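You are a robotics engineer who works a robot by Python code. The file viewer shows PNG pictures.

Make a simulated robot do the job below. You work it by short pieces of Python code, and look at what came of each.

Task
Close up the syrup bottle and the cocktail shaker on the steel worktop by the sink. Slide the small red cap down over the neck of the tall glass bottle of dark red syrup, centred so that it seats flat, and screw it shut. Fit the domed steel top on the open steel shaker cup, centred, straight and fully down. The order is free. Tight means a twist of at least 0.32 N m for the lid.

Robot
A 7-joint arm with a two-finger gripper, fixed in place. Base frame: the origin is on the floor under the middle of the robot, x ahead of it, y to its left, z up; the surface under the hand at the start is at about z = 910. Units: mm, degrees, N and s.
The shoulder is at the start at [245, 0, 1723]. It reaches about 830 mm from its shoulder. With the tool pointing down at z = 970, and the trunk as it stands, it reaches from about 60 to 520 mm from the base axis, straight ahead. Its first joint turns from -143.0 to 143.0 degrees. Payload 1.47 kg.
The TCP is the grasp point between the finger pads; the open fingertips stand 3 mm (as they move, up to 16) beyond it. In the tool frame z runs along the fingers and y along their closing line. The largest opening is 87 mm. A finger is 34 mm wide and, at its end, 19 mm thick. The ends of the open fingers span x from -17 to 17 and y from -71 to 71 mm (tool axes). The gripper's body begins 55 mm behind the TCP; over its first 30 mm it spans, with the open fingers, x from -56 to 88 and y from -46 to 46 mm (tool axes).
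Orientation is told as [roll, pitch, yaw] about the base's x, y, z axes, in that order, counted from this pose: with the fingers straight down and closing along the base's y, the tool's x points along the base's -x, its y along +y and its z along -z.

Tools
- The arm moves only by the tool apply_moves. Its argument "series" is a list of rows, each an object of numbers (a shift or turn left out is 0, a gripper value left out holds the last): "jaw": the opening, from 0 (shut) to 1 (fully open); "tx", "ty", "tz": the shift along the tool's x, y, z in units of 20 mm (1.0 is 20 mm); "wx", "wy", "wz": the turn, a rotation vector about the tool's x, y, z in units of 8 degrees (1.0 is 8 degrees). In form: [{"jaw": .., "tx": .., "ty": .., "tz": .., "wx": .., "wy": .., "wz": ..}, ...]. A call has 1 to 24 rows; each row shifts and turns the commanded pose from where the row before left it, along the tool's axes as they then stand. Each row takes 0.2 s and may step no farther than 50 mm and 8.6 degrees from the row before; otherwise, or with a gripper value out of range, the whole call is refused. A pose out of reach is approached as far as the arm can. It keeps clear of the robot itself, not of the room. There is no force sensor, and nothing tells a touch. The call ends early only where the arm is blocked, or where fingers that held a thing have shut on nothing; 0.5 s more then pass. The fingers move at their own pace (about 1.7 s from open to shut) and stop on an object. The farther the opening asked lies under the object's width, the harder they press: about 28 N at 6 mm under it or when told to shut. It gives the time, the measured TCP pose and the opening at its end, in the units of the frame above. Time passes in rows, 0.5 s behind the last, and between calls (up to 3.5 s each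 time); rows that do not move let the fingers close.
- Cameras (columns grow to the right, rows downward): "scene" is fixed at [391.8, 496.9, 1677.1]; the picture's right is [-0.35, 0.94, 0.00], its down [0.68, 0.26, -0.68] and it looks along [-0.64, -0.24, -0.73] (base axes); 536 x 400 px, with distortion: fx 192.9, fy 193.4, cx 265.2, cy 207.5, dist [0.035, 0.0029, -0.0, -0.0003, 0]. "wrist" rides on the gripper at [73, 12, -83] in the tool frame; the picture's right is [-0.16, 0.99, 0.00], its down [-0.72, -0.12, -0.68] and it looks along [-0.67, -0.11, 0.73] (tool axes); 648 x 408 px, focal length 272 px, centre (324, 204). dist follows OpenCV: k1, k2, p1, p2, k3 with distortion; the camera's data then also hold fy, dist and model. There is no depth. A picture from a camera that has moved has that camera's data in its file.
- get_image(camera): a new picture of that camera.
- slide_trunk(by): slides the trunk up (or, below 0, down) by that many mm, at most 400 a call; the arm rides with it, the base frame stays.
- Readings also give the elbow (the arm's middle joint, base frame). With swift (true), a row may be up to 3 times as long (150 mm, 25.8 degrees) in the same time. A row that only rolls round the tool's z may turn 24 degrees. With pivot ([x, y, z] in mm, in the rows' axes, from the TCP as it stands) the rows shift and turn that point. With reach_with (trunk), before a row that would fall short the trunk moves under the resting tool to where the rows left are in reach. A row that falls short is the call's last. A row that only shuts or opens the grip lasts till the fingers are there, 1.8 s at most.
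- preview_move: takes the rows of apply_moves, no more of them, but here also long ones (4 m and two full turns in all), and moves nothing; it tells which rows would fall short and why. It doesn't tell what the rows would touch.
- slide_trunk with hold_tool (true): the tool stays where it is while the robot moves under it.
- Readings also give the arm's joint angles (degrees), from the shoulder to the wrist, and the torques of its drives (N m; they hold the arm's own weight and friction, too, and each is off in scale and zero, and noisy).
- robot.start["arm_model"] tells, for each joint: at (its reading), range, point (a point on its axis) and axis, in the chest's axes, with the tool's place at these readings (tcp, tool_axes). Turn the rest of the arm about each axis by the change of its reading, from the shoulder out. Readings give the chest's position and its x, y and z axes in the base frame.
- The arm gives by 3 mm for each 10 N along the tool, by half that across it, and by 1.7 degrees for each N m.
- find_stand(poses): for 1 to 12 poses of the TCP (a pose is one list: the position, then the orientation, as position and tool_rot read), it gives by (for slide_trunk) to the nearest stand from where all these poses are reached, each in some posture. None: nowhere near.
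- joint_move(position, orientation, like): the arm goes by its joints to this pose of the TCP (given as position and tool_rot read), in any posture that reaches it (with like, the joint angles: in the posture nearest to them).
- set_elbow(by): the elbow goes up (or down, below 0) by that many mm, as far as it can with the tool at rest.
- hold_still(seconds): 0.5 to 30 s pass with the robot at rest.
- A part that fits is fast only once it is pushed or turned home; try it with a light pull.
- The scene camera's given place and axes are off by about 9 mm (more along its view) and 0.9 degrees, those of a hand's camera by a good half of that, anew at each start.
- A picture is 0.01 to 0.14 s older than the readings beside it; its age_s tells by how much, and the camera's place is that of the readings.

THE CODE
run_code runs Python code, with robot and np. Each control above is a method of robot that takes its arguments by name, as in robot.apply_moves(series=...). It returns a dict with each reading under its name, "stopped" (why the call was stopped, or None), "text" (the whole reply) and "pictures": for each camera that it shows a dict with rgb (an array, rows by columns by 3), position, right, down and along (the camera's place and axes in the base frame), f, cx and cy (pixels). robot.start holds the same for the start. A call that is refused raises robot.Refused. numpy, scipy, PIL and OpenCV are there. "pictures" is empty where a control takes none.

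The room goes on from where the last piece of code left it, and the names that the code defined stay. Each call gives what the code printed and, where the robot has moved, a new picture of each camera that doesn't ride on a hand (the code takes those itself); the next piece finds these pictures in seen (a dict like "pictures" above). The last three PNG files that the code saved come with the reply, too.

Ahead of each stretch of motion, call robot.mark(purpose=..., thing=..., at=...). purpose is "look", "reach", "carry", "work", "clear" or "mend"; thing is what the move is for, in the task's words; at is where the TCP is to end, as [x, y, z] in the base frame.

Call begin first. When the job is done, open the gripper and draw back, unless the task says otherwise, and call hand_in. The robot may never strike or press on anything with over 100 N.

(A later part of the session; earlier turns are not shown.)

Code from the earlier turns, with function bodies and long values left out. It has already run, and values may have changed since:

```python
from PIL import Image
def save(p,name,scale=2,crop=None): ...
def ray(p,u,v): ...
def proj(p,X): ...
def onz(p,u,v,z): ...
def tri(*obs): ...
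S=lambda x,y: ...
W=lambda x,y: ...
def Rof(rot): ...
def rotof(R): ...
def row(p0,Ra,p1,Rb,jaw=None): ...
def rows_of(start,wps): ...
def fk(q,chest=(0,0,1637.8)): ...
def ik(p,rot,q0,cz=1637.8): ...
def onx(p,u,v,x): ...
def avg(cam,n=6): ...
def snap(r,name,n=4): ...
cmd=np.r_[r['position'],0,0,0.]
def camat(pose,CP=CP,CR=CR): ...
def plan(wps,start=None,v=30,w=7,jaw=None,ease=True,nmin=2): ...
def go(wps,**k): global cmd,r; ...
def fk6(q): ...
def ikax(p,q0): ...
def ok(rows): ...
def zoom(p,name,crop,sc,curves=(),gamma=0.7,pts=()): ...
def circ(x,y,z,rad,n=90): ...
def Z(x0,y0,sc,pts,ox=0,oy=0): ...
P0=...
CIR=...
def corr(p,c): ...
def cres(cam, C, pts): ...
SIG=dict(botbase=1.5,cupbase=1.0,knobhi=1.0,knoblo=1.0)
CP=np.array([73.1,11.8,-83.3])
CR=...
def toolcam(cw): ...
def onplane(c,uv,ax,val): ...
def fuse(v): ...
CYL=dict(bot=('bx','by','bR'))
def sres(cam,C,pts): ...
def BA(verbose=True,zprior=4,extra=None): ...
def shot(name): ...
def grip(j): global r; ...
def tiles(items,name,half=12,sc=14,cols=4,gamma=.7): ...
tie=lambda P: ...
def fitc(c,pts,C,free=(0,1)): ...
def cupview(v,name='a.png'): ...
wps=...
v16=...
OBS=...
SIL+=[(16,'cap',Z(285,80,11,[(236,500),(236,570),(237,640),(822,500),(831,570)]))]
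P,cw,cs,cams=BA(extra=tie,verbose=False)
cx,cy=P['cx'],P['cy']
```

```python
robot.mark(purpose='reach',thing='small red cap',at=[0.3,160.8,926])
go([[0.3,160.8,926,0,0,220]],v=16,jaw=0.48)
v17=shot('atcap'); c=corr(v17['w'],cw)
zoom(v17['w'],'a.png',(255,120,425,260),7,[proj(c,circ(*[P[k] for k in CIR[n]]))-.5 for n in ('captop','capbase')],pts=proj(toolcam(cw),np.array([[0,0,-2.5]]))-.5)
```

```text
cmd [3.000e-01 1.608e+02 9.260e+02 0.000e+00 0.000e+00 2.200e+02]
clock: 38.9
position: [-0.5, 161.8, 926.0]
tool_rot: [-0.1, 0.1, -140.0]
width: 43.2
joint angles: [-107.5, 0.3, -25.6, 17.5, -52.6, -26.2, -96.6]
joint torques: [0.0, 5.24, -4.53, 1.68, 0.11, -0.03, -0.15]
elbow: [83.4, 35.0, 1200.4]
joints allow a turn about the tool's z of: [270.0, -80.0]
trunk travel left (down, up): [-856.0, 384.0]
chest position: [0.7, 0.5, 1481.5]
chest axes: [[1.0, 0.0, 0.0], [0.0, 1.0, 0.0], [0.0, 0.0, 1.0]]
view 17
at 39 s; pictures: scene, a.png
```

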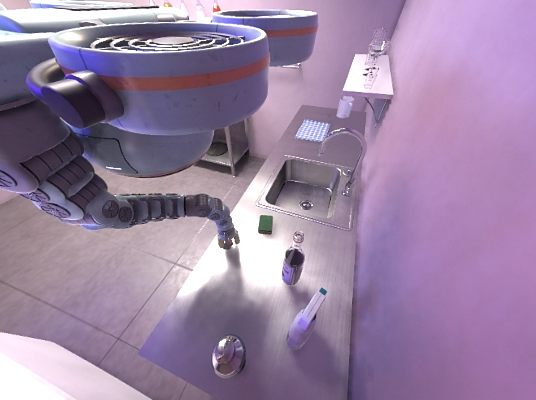

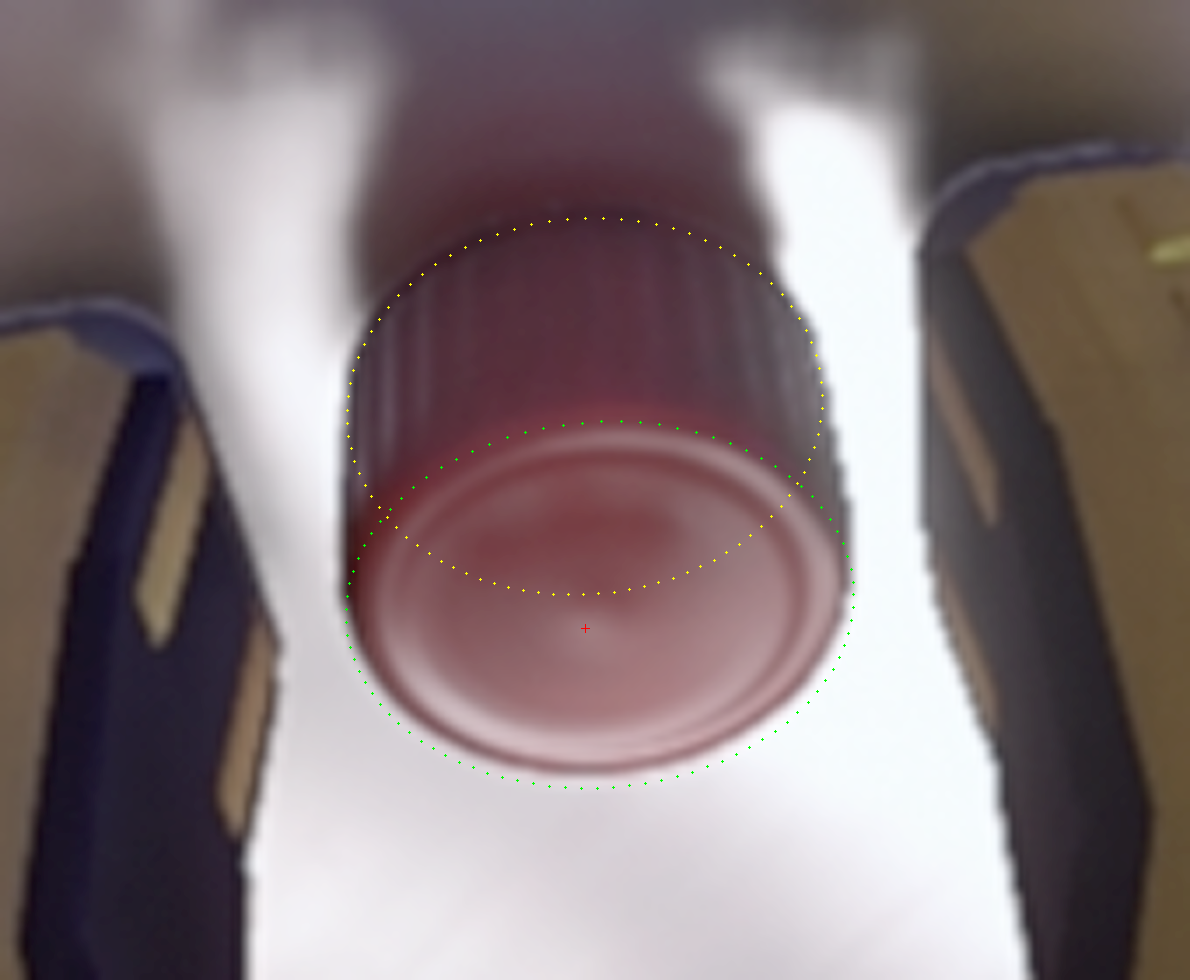

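```python
tc=toolcam(cw)
pt=Z(255,120,7,[(350,610),(385,510),(480,440),(600,415),(720,438),(810,495),(846,580),(805,675),(710,748),(590,776),(470,750),(385,685)])
pb=Z(255,120,7,[(348,360),(385,295),(450,240),(520,216),(590,210),(670,220),(740,252),(800,305),(822,355)])
print(fitc(tc,pt,[0,0,-2.7,14.9]),fitc(tc,pb,[0,0,16.2,15.7]))
C=(fitc(tc,pt,[0,0,-2.7,14.9])[0]+fitc(tc,pb,[0,0,16.2,15.7])[0])/2
d=Rof(cmd[3:])@np.array([C[0],C[1],0]); print(d)
tgt=np.r_[cmd[:3]+d,cmd[3:]]
rows=rows_of(cmd,[list(tgt)+[0.4]])+[dict(jaw=0.0)]
r=robot.apply_moves(series=rows); cmd=tgt; print(r['text'])
v18=shot('capgrip')
zoom(v18['w'],'a.png',(255,120,425,260),7,[proj(tc,circ(0,0,-2.7,14.9))-.5,proj(tc,circ(0,0,16.2,15.7))-.5],pts=proj(tc,np.array([[0,0,-2.5]]))-.5)
```

```text
(array([ 1.38,  0.81, -2.7 , 14.9 ]), 1.25, array([0.08 , 0.072])) (array([ 1.33,  0.8 , 16.2 , 15.7 ]), 0.35, array([0.084, 0.088]))
[1.55543425 0.25431143 0.        ]
clock: 39.9
position: [1.0, 161.5, 928.5]
tool_rot: [-0.1, 0.0, -140.0]
width: 25.2
joint angles: [-107.7, 0.2, -25.7, 17.8, -52.6, -26.3, -97.4]
joint torques: [0.2, 3.42, -2.77, 0.57, 0.13, 0.41, -0.07]
elbow: [82.9, 34.2, 1199.3]
joints allow a turn about the tool's z of: [270.0, -80.0]
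trunk travel left (down, up): [-856.0, 384.0]
chest position: [0.8, 0.5, 1481.6]
chest axes: [[1.0, 0.0, 0.0002], [0.0, 1.0, 0.0], [-0.0002, 0.0, 1.0]]
view 18
at 40 s; pictures: scene, a.png
```

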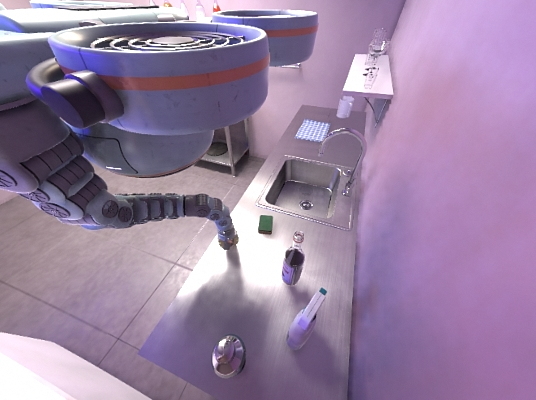

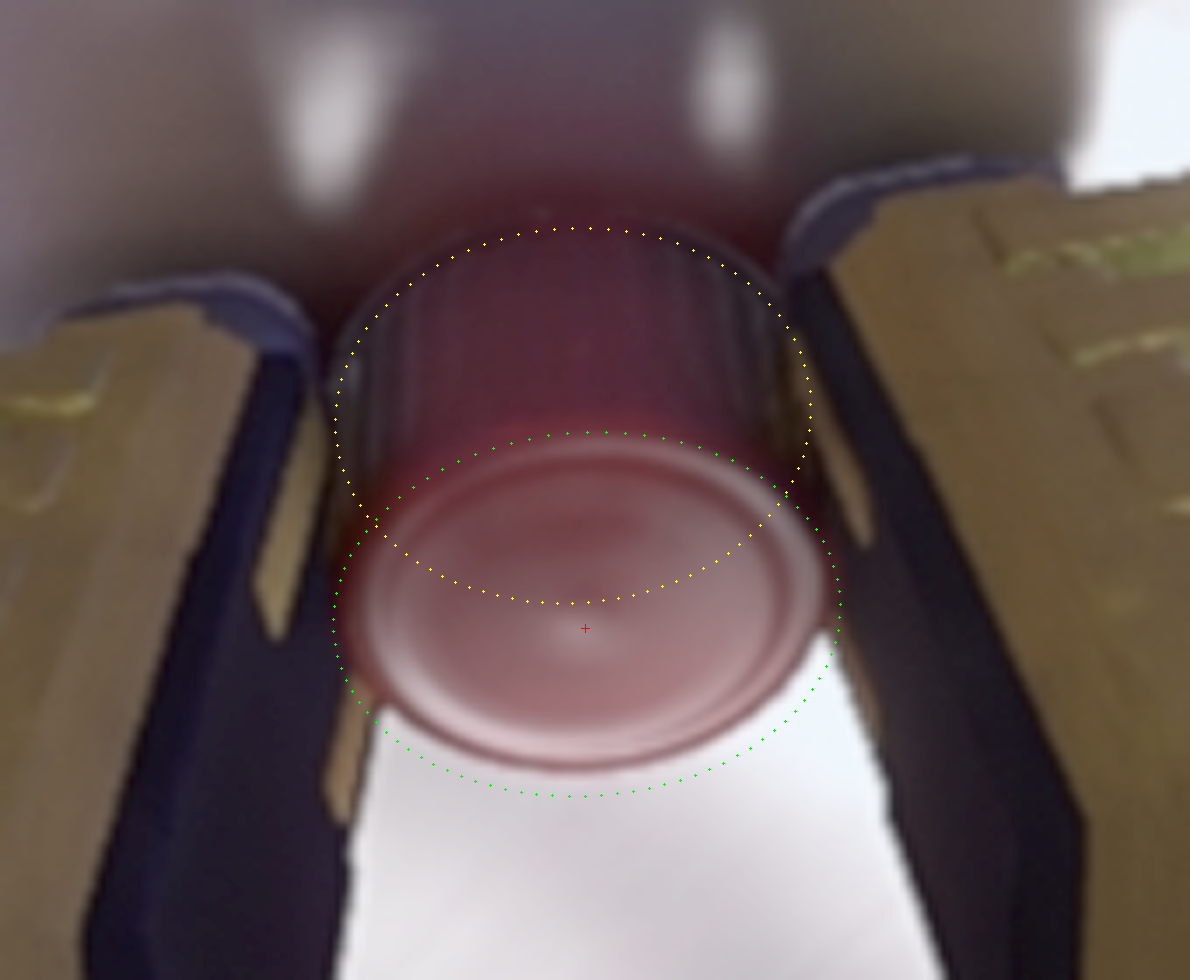

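```python
wps=[[0,164,945,0,0,220],[-7,185,980,0,0,221],[-25,270,1065,0,0,228],[-45,350,1170,0,0,242],[-35,388,1230,0,0,253],[-5,415,1243,0,0,261],[25,438,1243,0,0,266]]
rows=plan(wps,v=26)[0]
if ok(rows):
    robot.mark(purpose='carry',thing='small red cap',at=[51,461,1208])
    go(wps,v=26); v19=shot('nearbot'); save(v19['w'],'b.png',2)
    c=corr(v19['w'],cw); u,v=proj(c,[P['bx'],P['by'],1200])[0].astype(int); print(u,v)
    x0,y0=u-55,max(0,v-55); print(x0,y0)
    zoom(v19['w'],'a.png',(x0,y0,x0+110,y0+110),9,[proj(c,circ(*[P[k] for k in CIR['ring']]))-.5,proj(c,circ(P['bx'],P['by'],1207,12.5))-.5],gamma=.8)
```

```text
20 every row is in reach
cmd [  25.  438. 1243.    0.    0.  266.]
clock: 44.2
position: [23.6, 435.8, 1244.1]
tool_rot: [0.1, 0.2, -93.7]
width: 24.3
joint angles: [-88.3, 33.1, -19.1, 0.9, 5.7, -33.6, -139.0]
joint torques: [0.66, 11.92, 1.5, 3.29, 0.11, 0.07, -0.04]
elbow: [121.6, 307.7, 1466.1]
joints allow a turn about the tool's z of: [310.0, -30.0]
trunk travel left (down, up): [-856.0, 384.0]
chest position: [0.6, -0.1, 1479.6]
chest axes: [[1.0, 0.0, 0.0001], [0.0, 1.0, 0.0], [-0.0001, 0.0, 1.0]]
view 19
381 93
326 38
at 44 s; pictures: scene, b.png, a.png
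```

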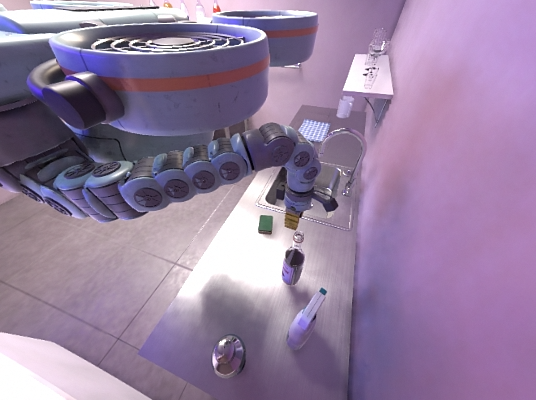

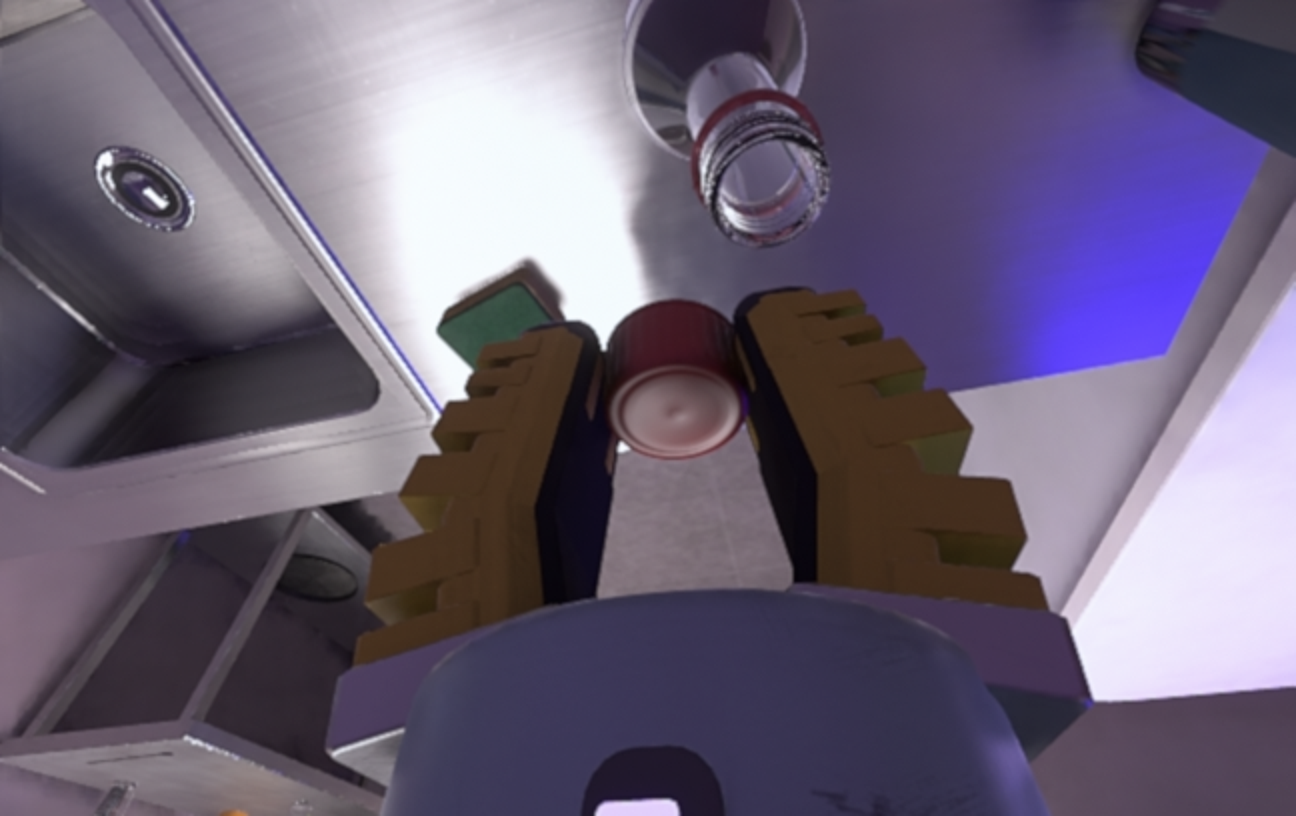

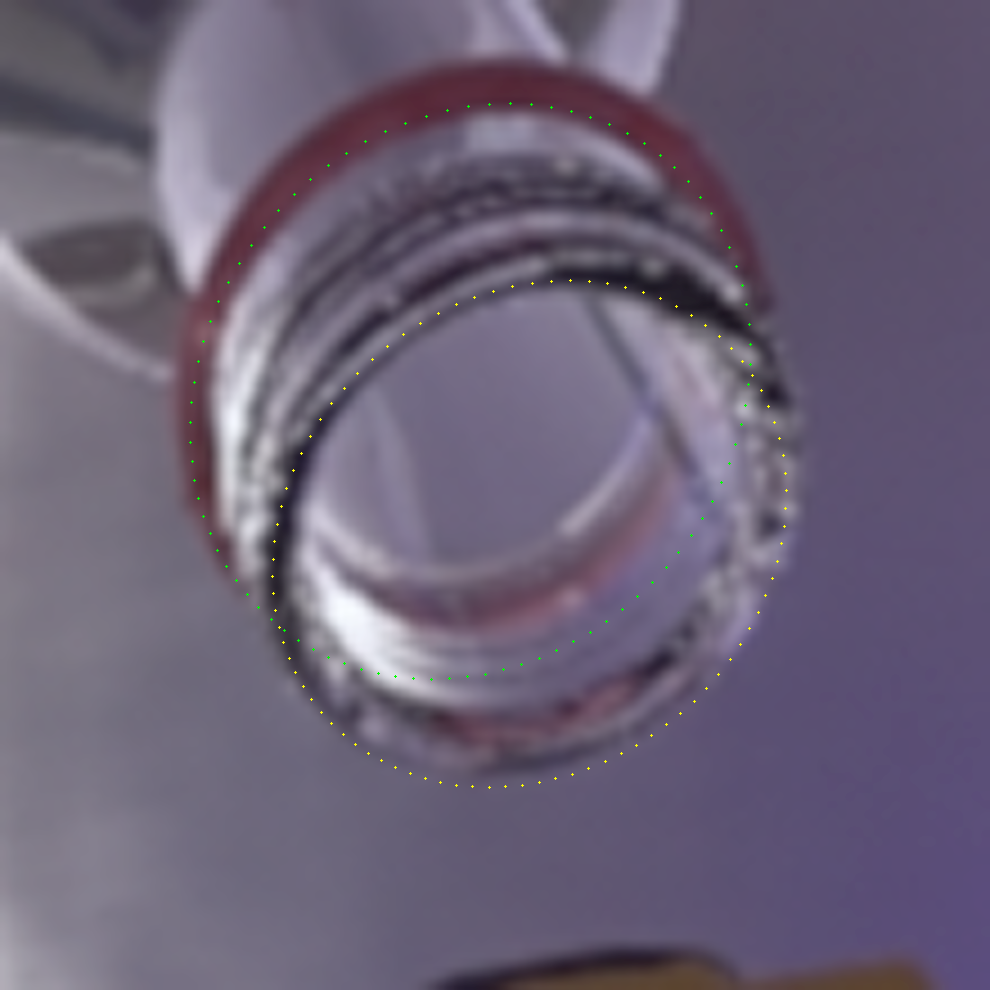

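```python
OBS+=[(19,'ring',Z(326,38,9,[(205,510),(193,420),(205,320),(250,218),(320,142),(410,97),(500,83),(590,98),(670,145),(725,220)])),
(19,'mouth',Z(326,38,9,[(262,560),(285,450),(345,360),(430,295),(550,260),(655,270),(735,320),(790,420),(788,550),(735,655),(640,735),(500,778),(400,765),(310,705),(272,630)])),
(0,'mouth',Z(382,100,12,[(130,790),(160,715),(240,680),(320,690),(375,750),(378,810),(335,868),(260,895),(170,875)],0,480)),
(1,'mouth',Z(355,55,6,[(447,970),(465,1005),(510,1020),(470,925),(520,897),(580,895)]))]
SIG.update(mouth=1.0)
P,cw,cs,cams=BA(extra=tie,verbose=False); tc=toolcam(cw)
print({k:round(float(P[k]),1) for k in ('zt','bx','by','rz','rr','mz','mr')},tc['position'],(cams[19]['position']-corr(v19['w'],cw)['position']).round(1))
print('tcp by picture',(cams[19]['position']-np.stack([cams[19][k] for k in('right','down','along')],1)@np.stack([tc[k] for k in('right','down','along')],1).T@tc['position']).round(1))
zoom(v19['w'],'a.png',(255,120,425,260),7,[proj(tc,circ(0,0,-1,14.9))-.5,proj(tc,circ(0,0,17.5,15.7))-.5],pts=proj(tc,np.array([[0,0,-1.5]]))-.5,gamma=.55)
bx,by=P['bx'],P['by']
for y0 in (275,280,285,290):
    print(y0,robot.preview_move(series=rows_of(cmd,[[bx,by,1232,0,0,y0],[bx,by,1205,0,0,y0]]+[[bx,by,1205-3*i,0,0,y0-82*i] for i in range(1,5)]))['text'])
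u=np.array([bx-245,by]); u/=np.linalg.norm(u)
for d in (2,4,6,8): print(d,robot.preview_move(series=rows_of(cmd,[[bx+u[0]*d,by+u[1]*d,1232,0,0,275],[bx+u[0]*d,by+u[1]*d,1192,0,0,275]]))['text'])
```

```text
{'zt': 909.7, 'bx': 51.3, 'by': 461.7, 'rz': 1187.5, 'rr': 15.3, 'mz': 1206.9, 'mr': 12.9} [ 78.6531402    6.95960391 -83.21190016] [ 0.1 -0.3  0. ]
tcp by picture [  23.6  436.6 1243.6]
275 every row is in reach
280 every row is in reach
285 every row is in reach
290 every row is in reach
2 every row is in reach
4 every row is in reach
6 every row is in reach
8 every row is in reach
at 44 s; pictures: scene, a.png
```

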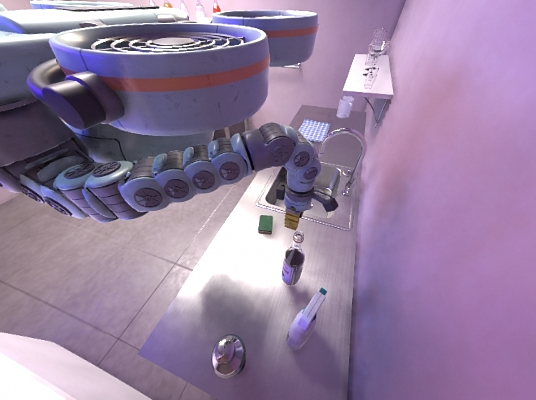

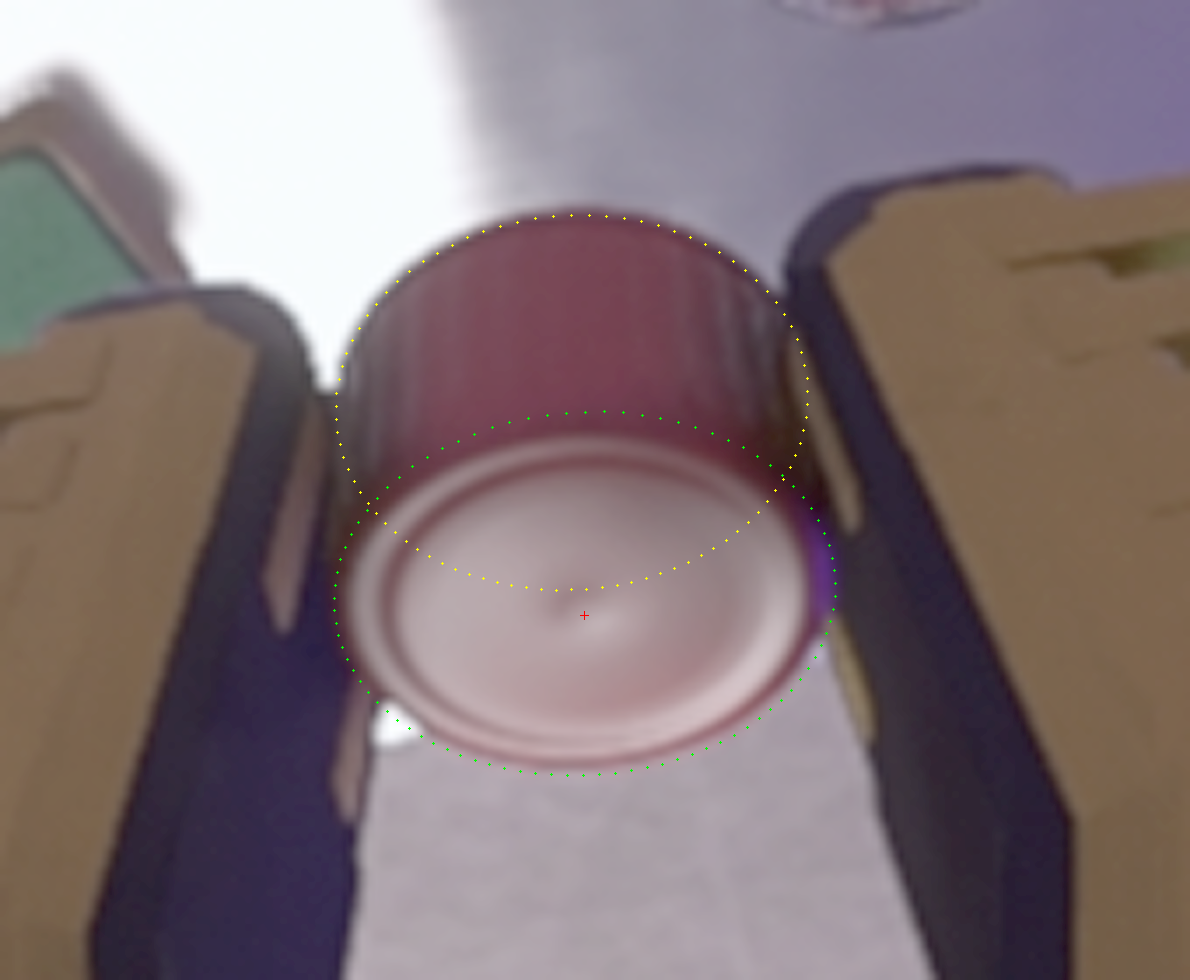

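```python
robot.mark(purpose='carry',thing='small red cap',at=[bx,by,1208])
go([[44,455,1239,0,0,278],[bx+.7,by+.7,1230,0,0,284]],v=12)
def botview(v,name='a.png'):
    c=corr(v['w'],cw)
    zoom(v['w'],name,(275,95,400,240),8,[proj(c,circ(*[P[k] for k in CIR['ring']]))-.5,proj(c,circ(*[P[k] for k in CIR['mouth']]))-.5,proj(tc,circ(0,0,17.8,15.8))-.5],gamma=.6)
v20=shot('overbot'); botview(v20); save(v20['w'],'b.png',2)
zoom(v20['sc'],'c.png',(275,205,325,255),16,gamma=1)
```

```text
cmd [  52.   462.4 1230.     0.     0.   284. ]
clock: 45.8
position: [51.6, 461.5, 1230.4]
tool_rot: [-0.1, -0.2, -75.9]
width: 24.3
joint angles: [-94.9, 32.5, -12.1, 0.5, 3.2, -33.0, -164.6]
joint torques: [0.17, 13.8, 1.36, 3.38, -0.04, 0.02, -0.03]
elbow: [132.2, 320.3, 1457.7]
joints allow a turn about the tool's z of: [150.0, 0.0]
trunk travel left (down, up): [-856.0, 384.0]
chest position: [0.6, -0.1, 1479.6]
chest axes: [[1.0, 0.0, -0.0001], [0.0, 1.0, 0.0], [0.0001, 0.0, 1.0]]
view 20
at 46 s; pictures: scene, a.png, b.png, c.png
```

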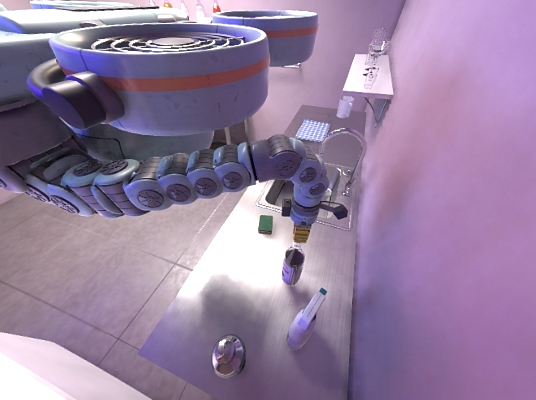

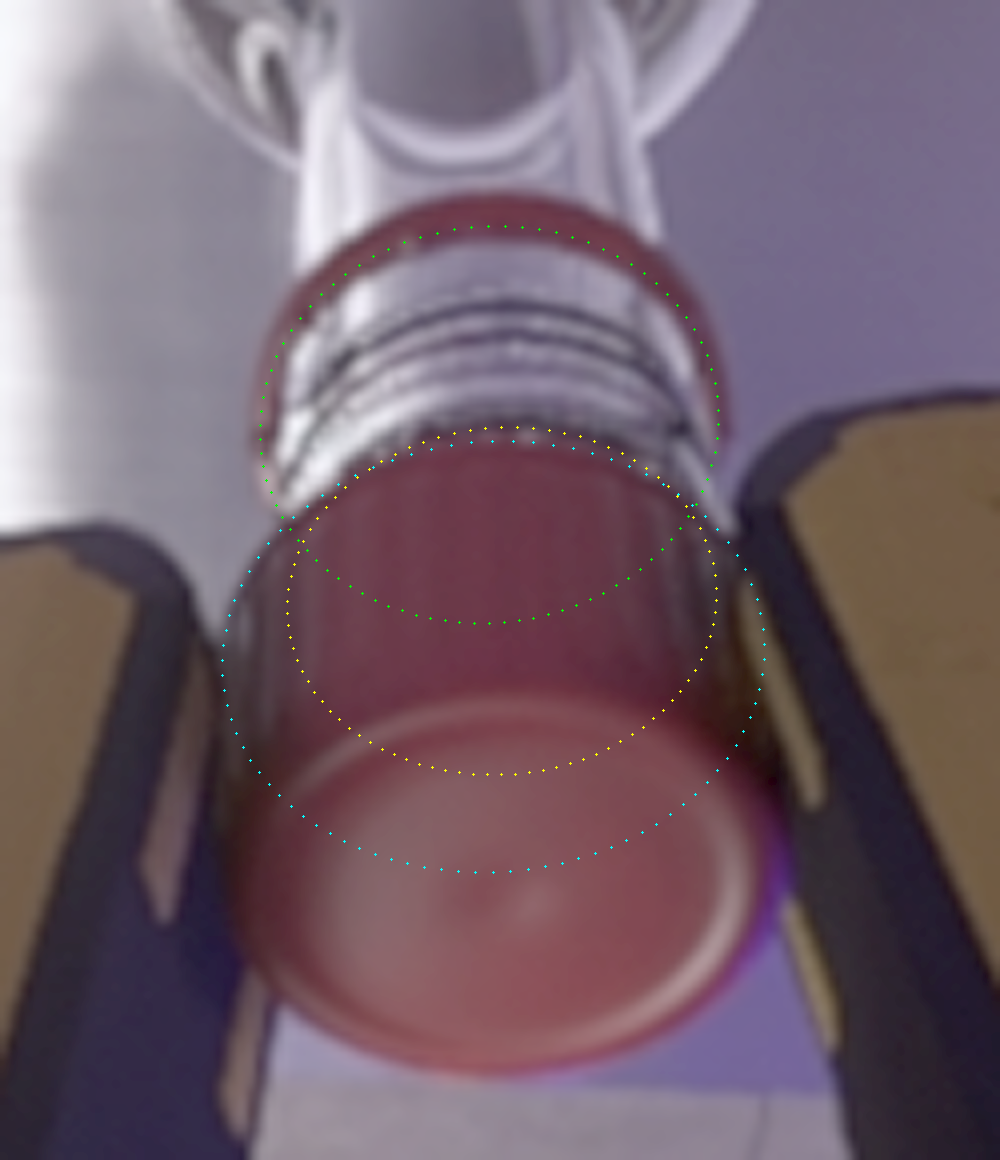

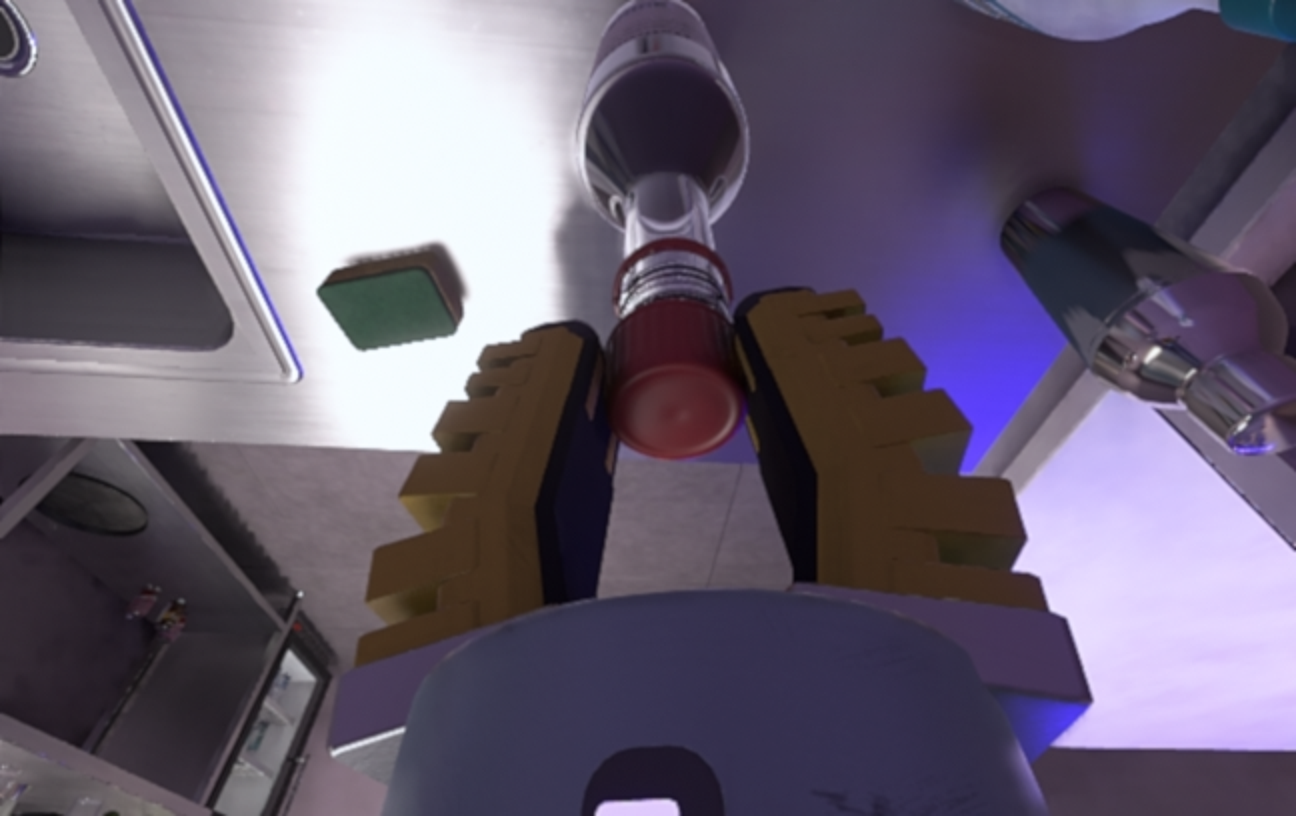

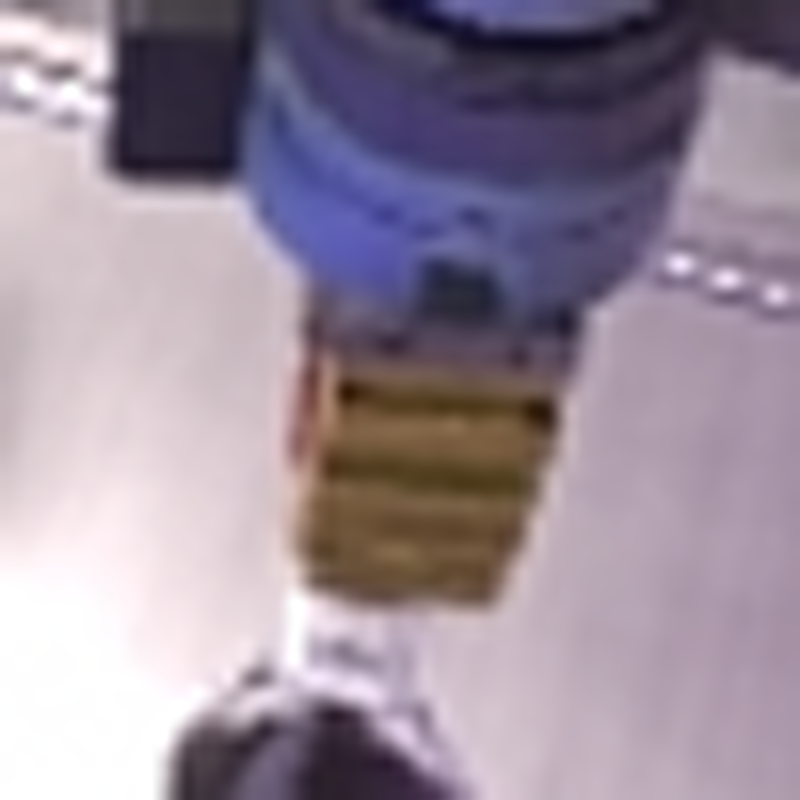

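```python
rg=Z(275,95,8,[(265,420),(275,345),(320,283),(400,234),(490,216),(580,230),(660,280),(705,345),(720,410)])
print('ring in tool',fitc(tc,rg,[0,0,1230.3-P['rz'],P['rr']]))
cb=Z(255,120,7,[(338,365),(370,303),(430,248),(500,218),(585,207),(660,217),(730,250),(780,295)])
print('cap in tool',fitc(tc,cb,[0,0,17.8,15.7]))
zoom(v20['w'],'a.png',(490,85,648,235),7,gamma=.6)
for z in (1210,1205,1200):
    print(z,robot.preview_move(series=rows_of(cmd,[[bx,by,z,0,0,284]]+[[bx,by,z,0,0,284-22*i] for i in range(1,16)]))['text'])
```

```text
ring in tool (array([ 0.9 ,  0.88, 42.8 , 15.3 ]), 0.31, array([0.104, 0.096]))
cap in tool (array([ 0.47,  0.08, 17.8 , 15.7 ]), 0.17, array([0.088, 0.104]))
1210 every row is in reach
1205 every row is in reach
1200 every row is in reach
at 46 s; pictures: scene, a.png
```

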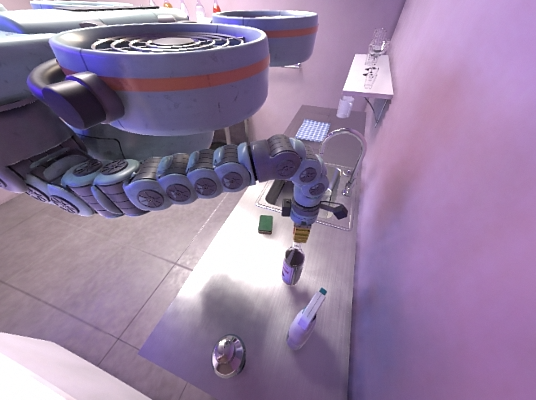

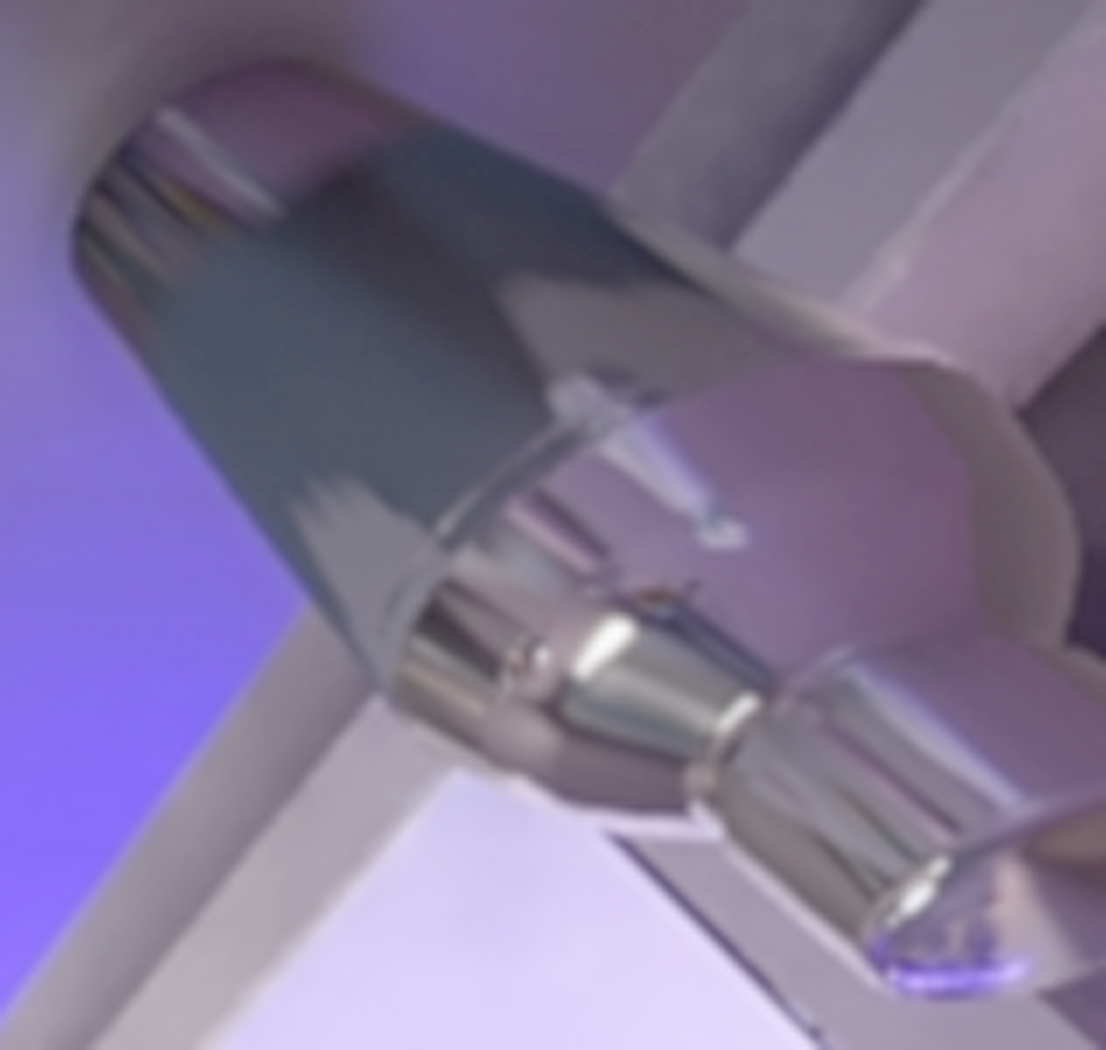

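```python
robot.mark(purpose='carry',thing='small red cap',at=[52.5,462.8,1209])
go([[52.5,462.8,1226,0,0,284],[52.5,462.8,1209,0,0,284]],v=5)
v21=shot('capon'); botview(v21)
```

```text
cmd [  52.5  462.8 1209.     0.     0.   284. ]
clock: 47.5
position: [50.8, 462.6, 1212.6]
tool_rot: [-0.2, -0.2, -76.2]
width: 26.4
joint angles: [-96.1, 31.7, -11.2, 0.4, 2.2, -32.2, -165.2]
joint torques: [0.46, 1.23, 1.08, -3.83, -0.32, 0.77, -0.13]
elbow: [131.9, 321.5, 1441.7]
joints allow a turn about the tool's z of: [130.0, 0.0]
trunk travel left (down, up): [-856.0, 384.0]
chest position: [0.6, 0.2, 1479.7]
chest axes: [[1.0, 0.0, 0.0001], [0.0, 1.0, 0.0007], [-0.0001, -0.0007, 1.0]]
view 21
at 47 s; pictures: scene, a.png
```

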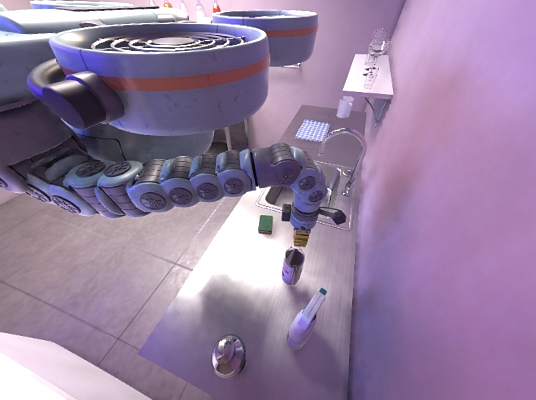

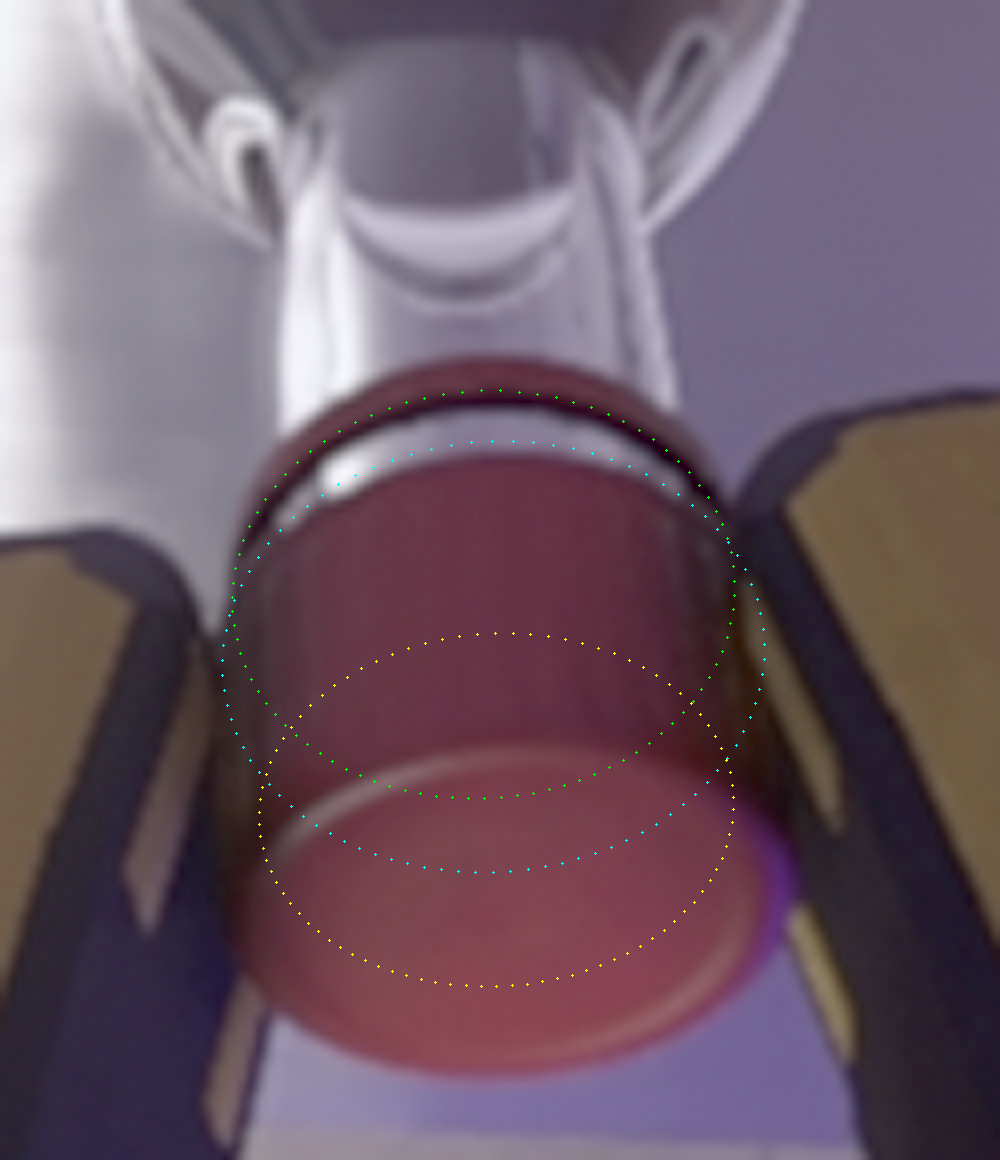

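```python
A=zoom(v20['w'],None,(290,110,385,240),7,gamma=.5);B=zoom(v21['w'],None,(290,110,385,240),7,gamma=.5)
Image.fromarray(np.hstack([A,B])).save('a.png')
rg=Z(275,95,8,[(240,540),(275,470),(340,415),(410,390),(490,381),(570,392),(650,430),(710,490)])
print('ring in tool',fitc(tc,rg,[0,0,1212.4-P['rz'],P['rr']]))
print(v21['w0']['position']-camat(np.r_[v21['pos'],v21['rot']],CP,CR)['position'])
save(v21['w'],'b.png',2)
A=zoom(v20['sc'],None,(275,205,325,295),11,gamma=1);B=zoom(v21['sc'],None,(275,205,325,295),11,gamma=1)
Image.fromarray(np.hstack([A,B])).save('c.png')
```

```text
ring in tool (array([ 0.18, -0.44, 24.9 , 15.3 ]), 0.24, array([0.088, 0.108]))
[ 1.26432084 -0.25575628 -0.50262896]
at 47 s; pictures: a.png, b.png, c.png
```

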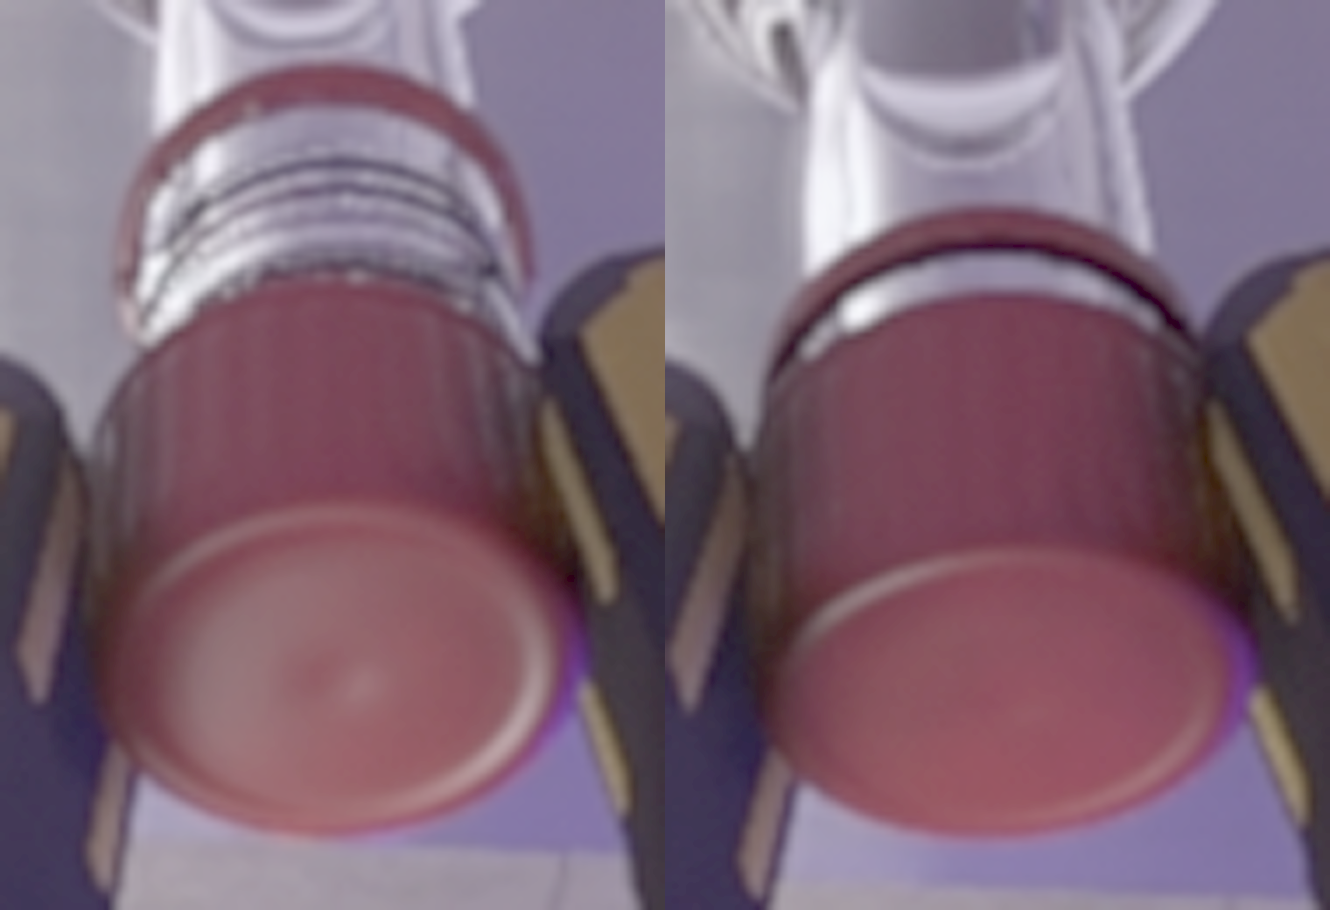

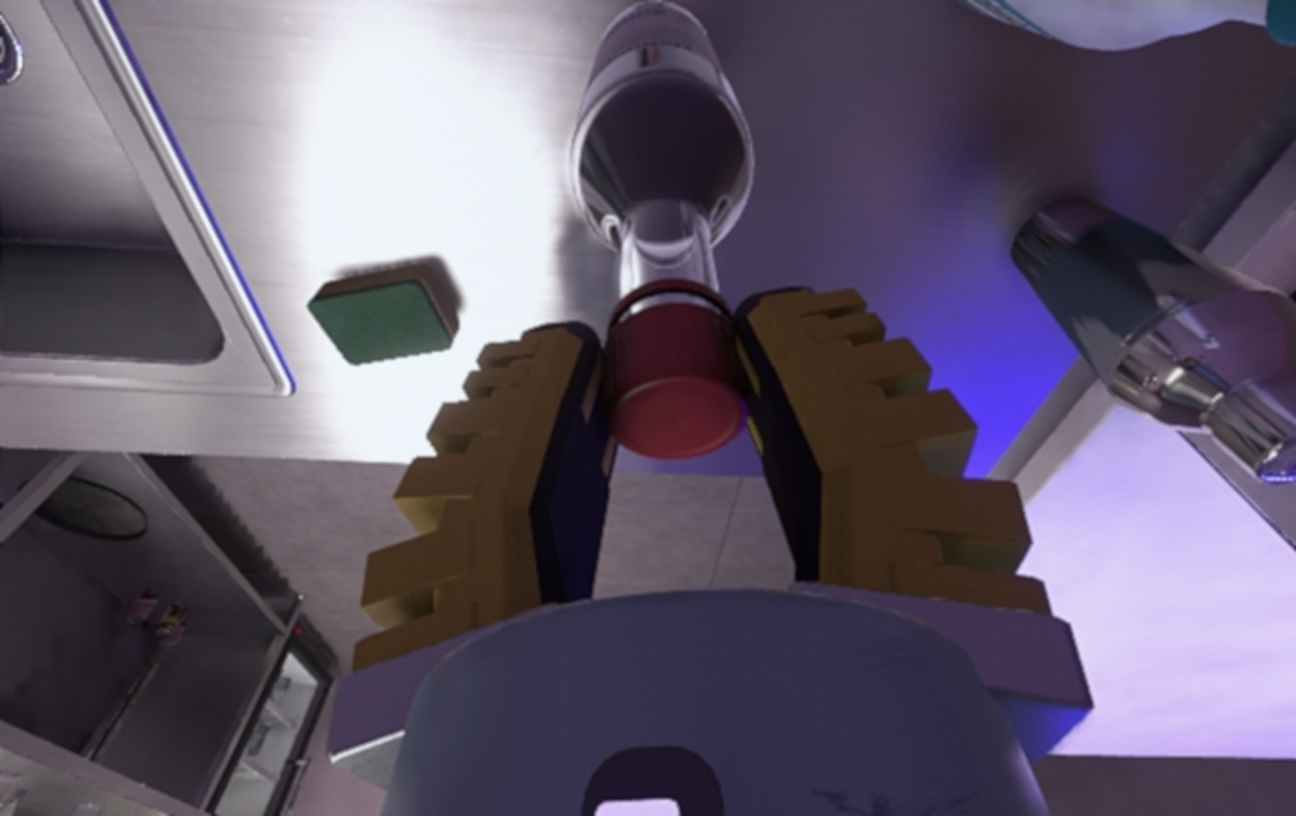

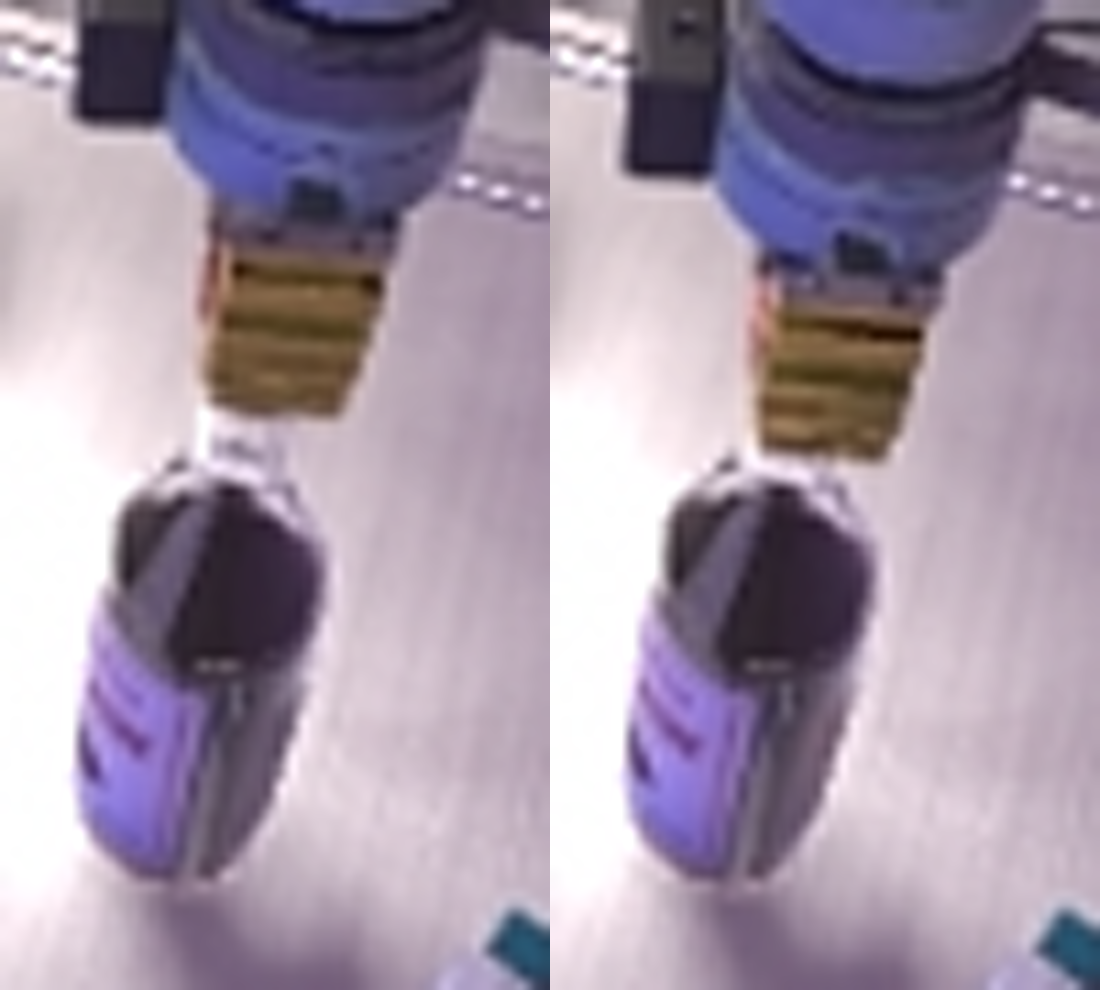

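```python
robot.mark(purpose='mend',thing='small red cap',at=[52.2,462.9,1210])
tgt=np.array([52.2,462.9,1210,0,0,284.])
r=robot.apply_moves(series=rows_of(cmd,[list(tgt)+[0.42]])+[dict(jaw=0.42)]*2); cmd=tgt; print(r['text'])
v22=shot('released'); botview(v22)
A=zoom(v21['w'],None,(290,110,385,240),7,gamma=.5);B=zoom(v22['w'],None,(290,110,385,240),7,gamma=.5)
Image.fromarray(np.hstack([A,B])).save('b.png')
```

```text
clock: 48.5
position: [51.8, 462.7, 1210.3]
tool_rot: [-0.2, 0.2, -76.2]
width: 37.8
joint angles: [-94.2, 31.7, -12.5, 0.3, 2.3, -31.8, -164.5]
joint torques: [-0.48, 13.44, 0.76, 3.62, 0.1, -0.01, -0.18]
elbow: [129.3, 321.7, 1443.7]
joints allow a turn about the tool's z of: [130.0, 0.0]
trunk travel left (down, up): [-856.0, 384.0]
chest position: [0.6, -0.1, 1479.5]
chest axes: [[1.0, 0.0, 0.0], [0.0, 1.0, 0.0], [0.0, 0.0, 1.0]]
view 22
at 48 s; pictures: scene, a.png, b.png
```

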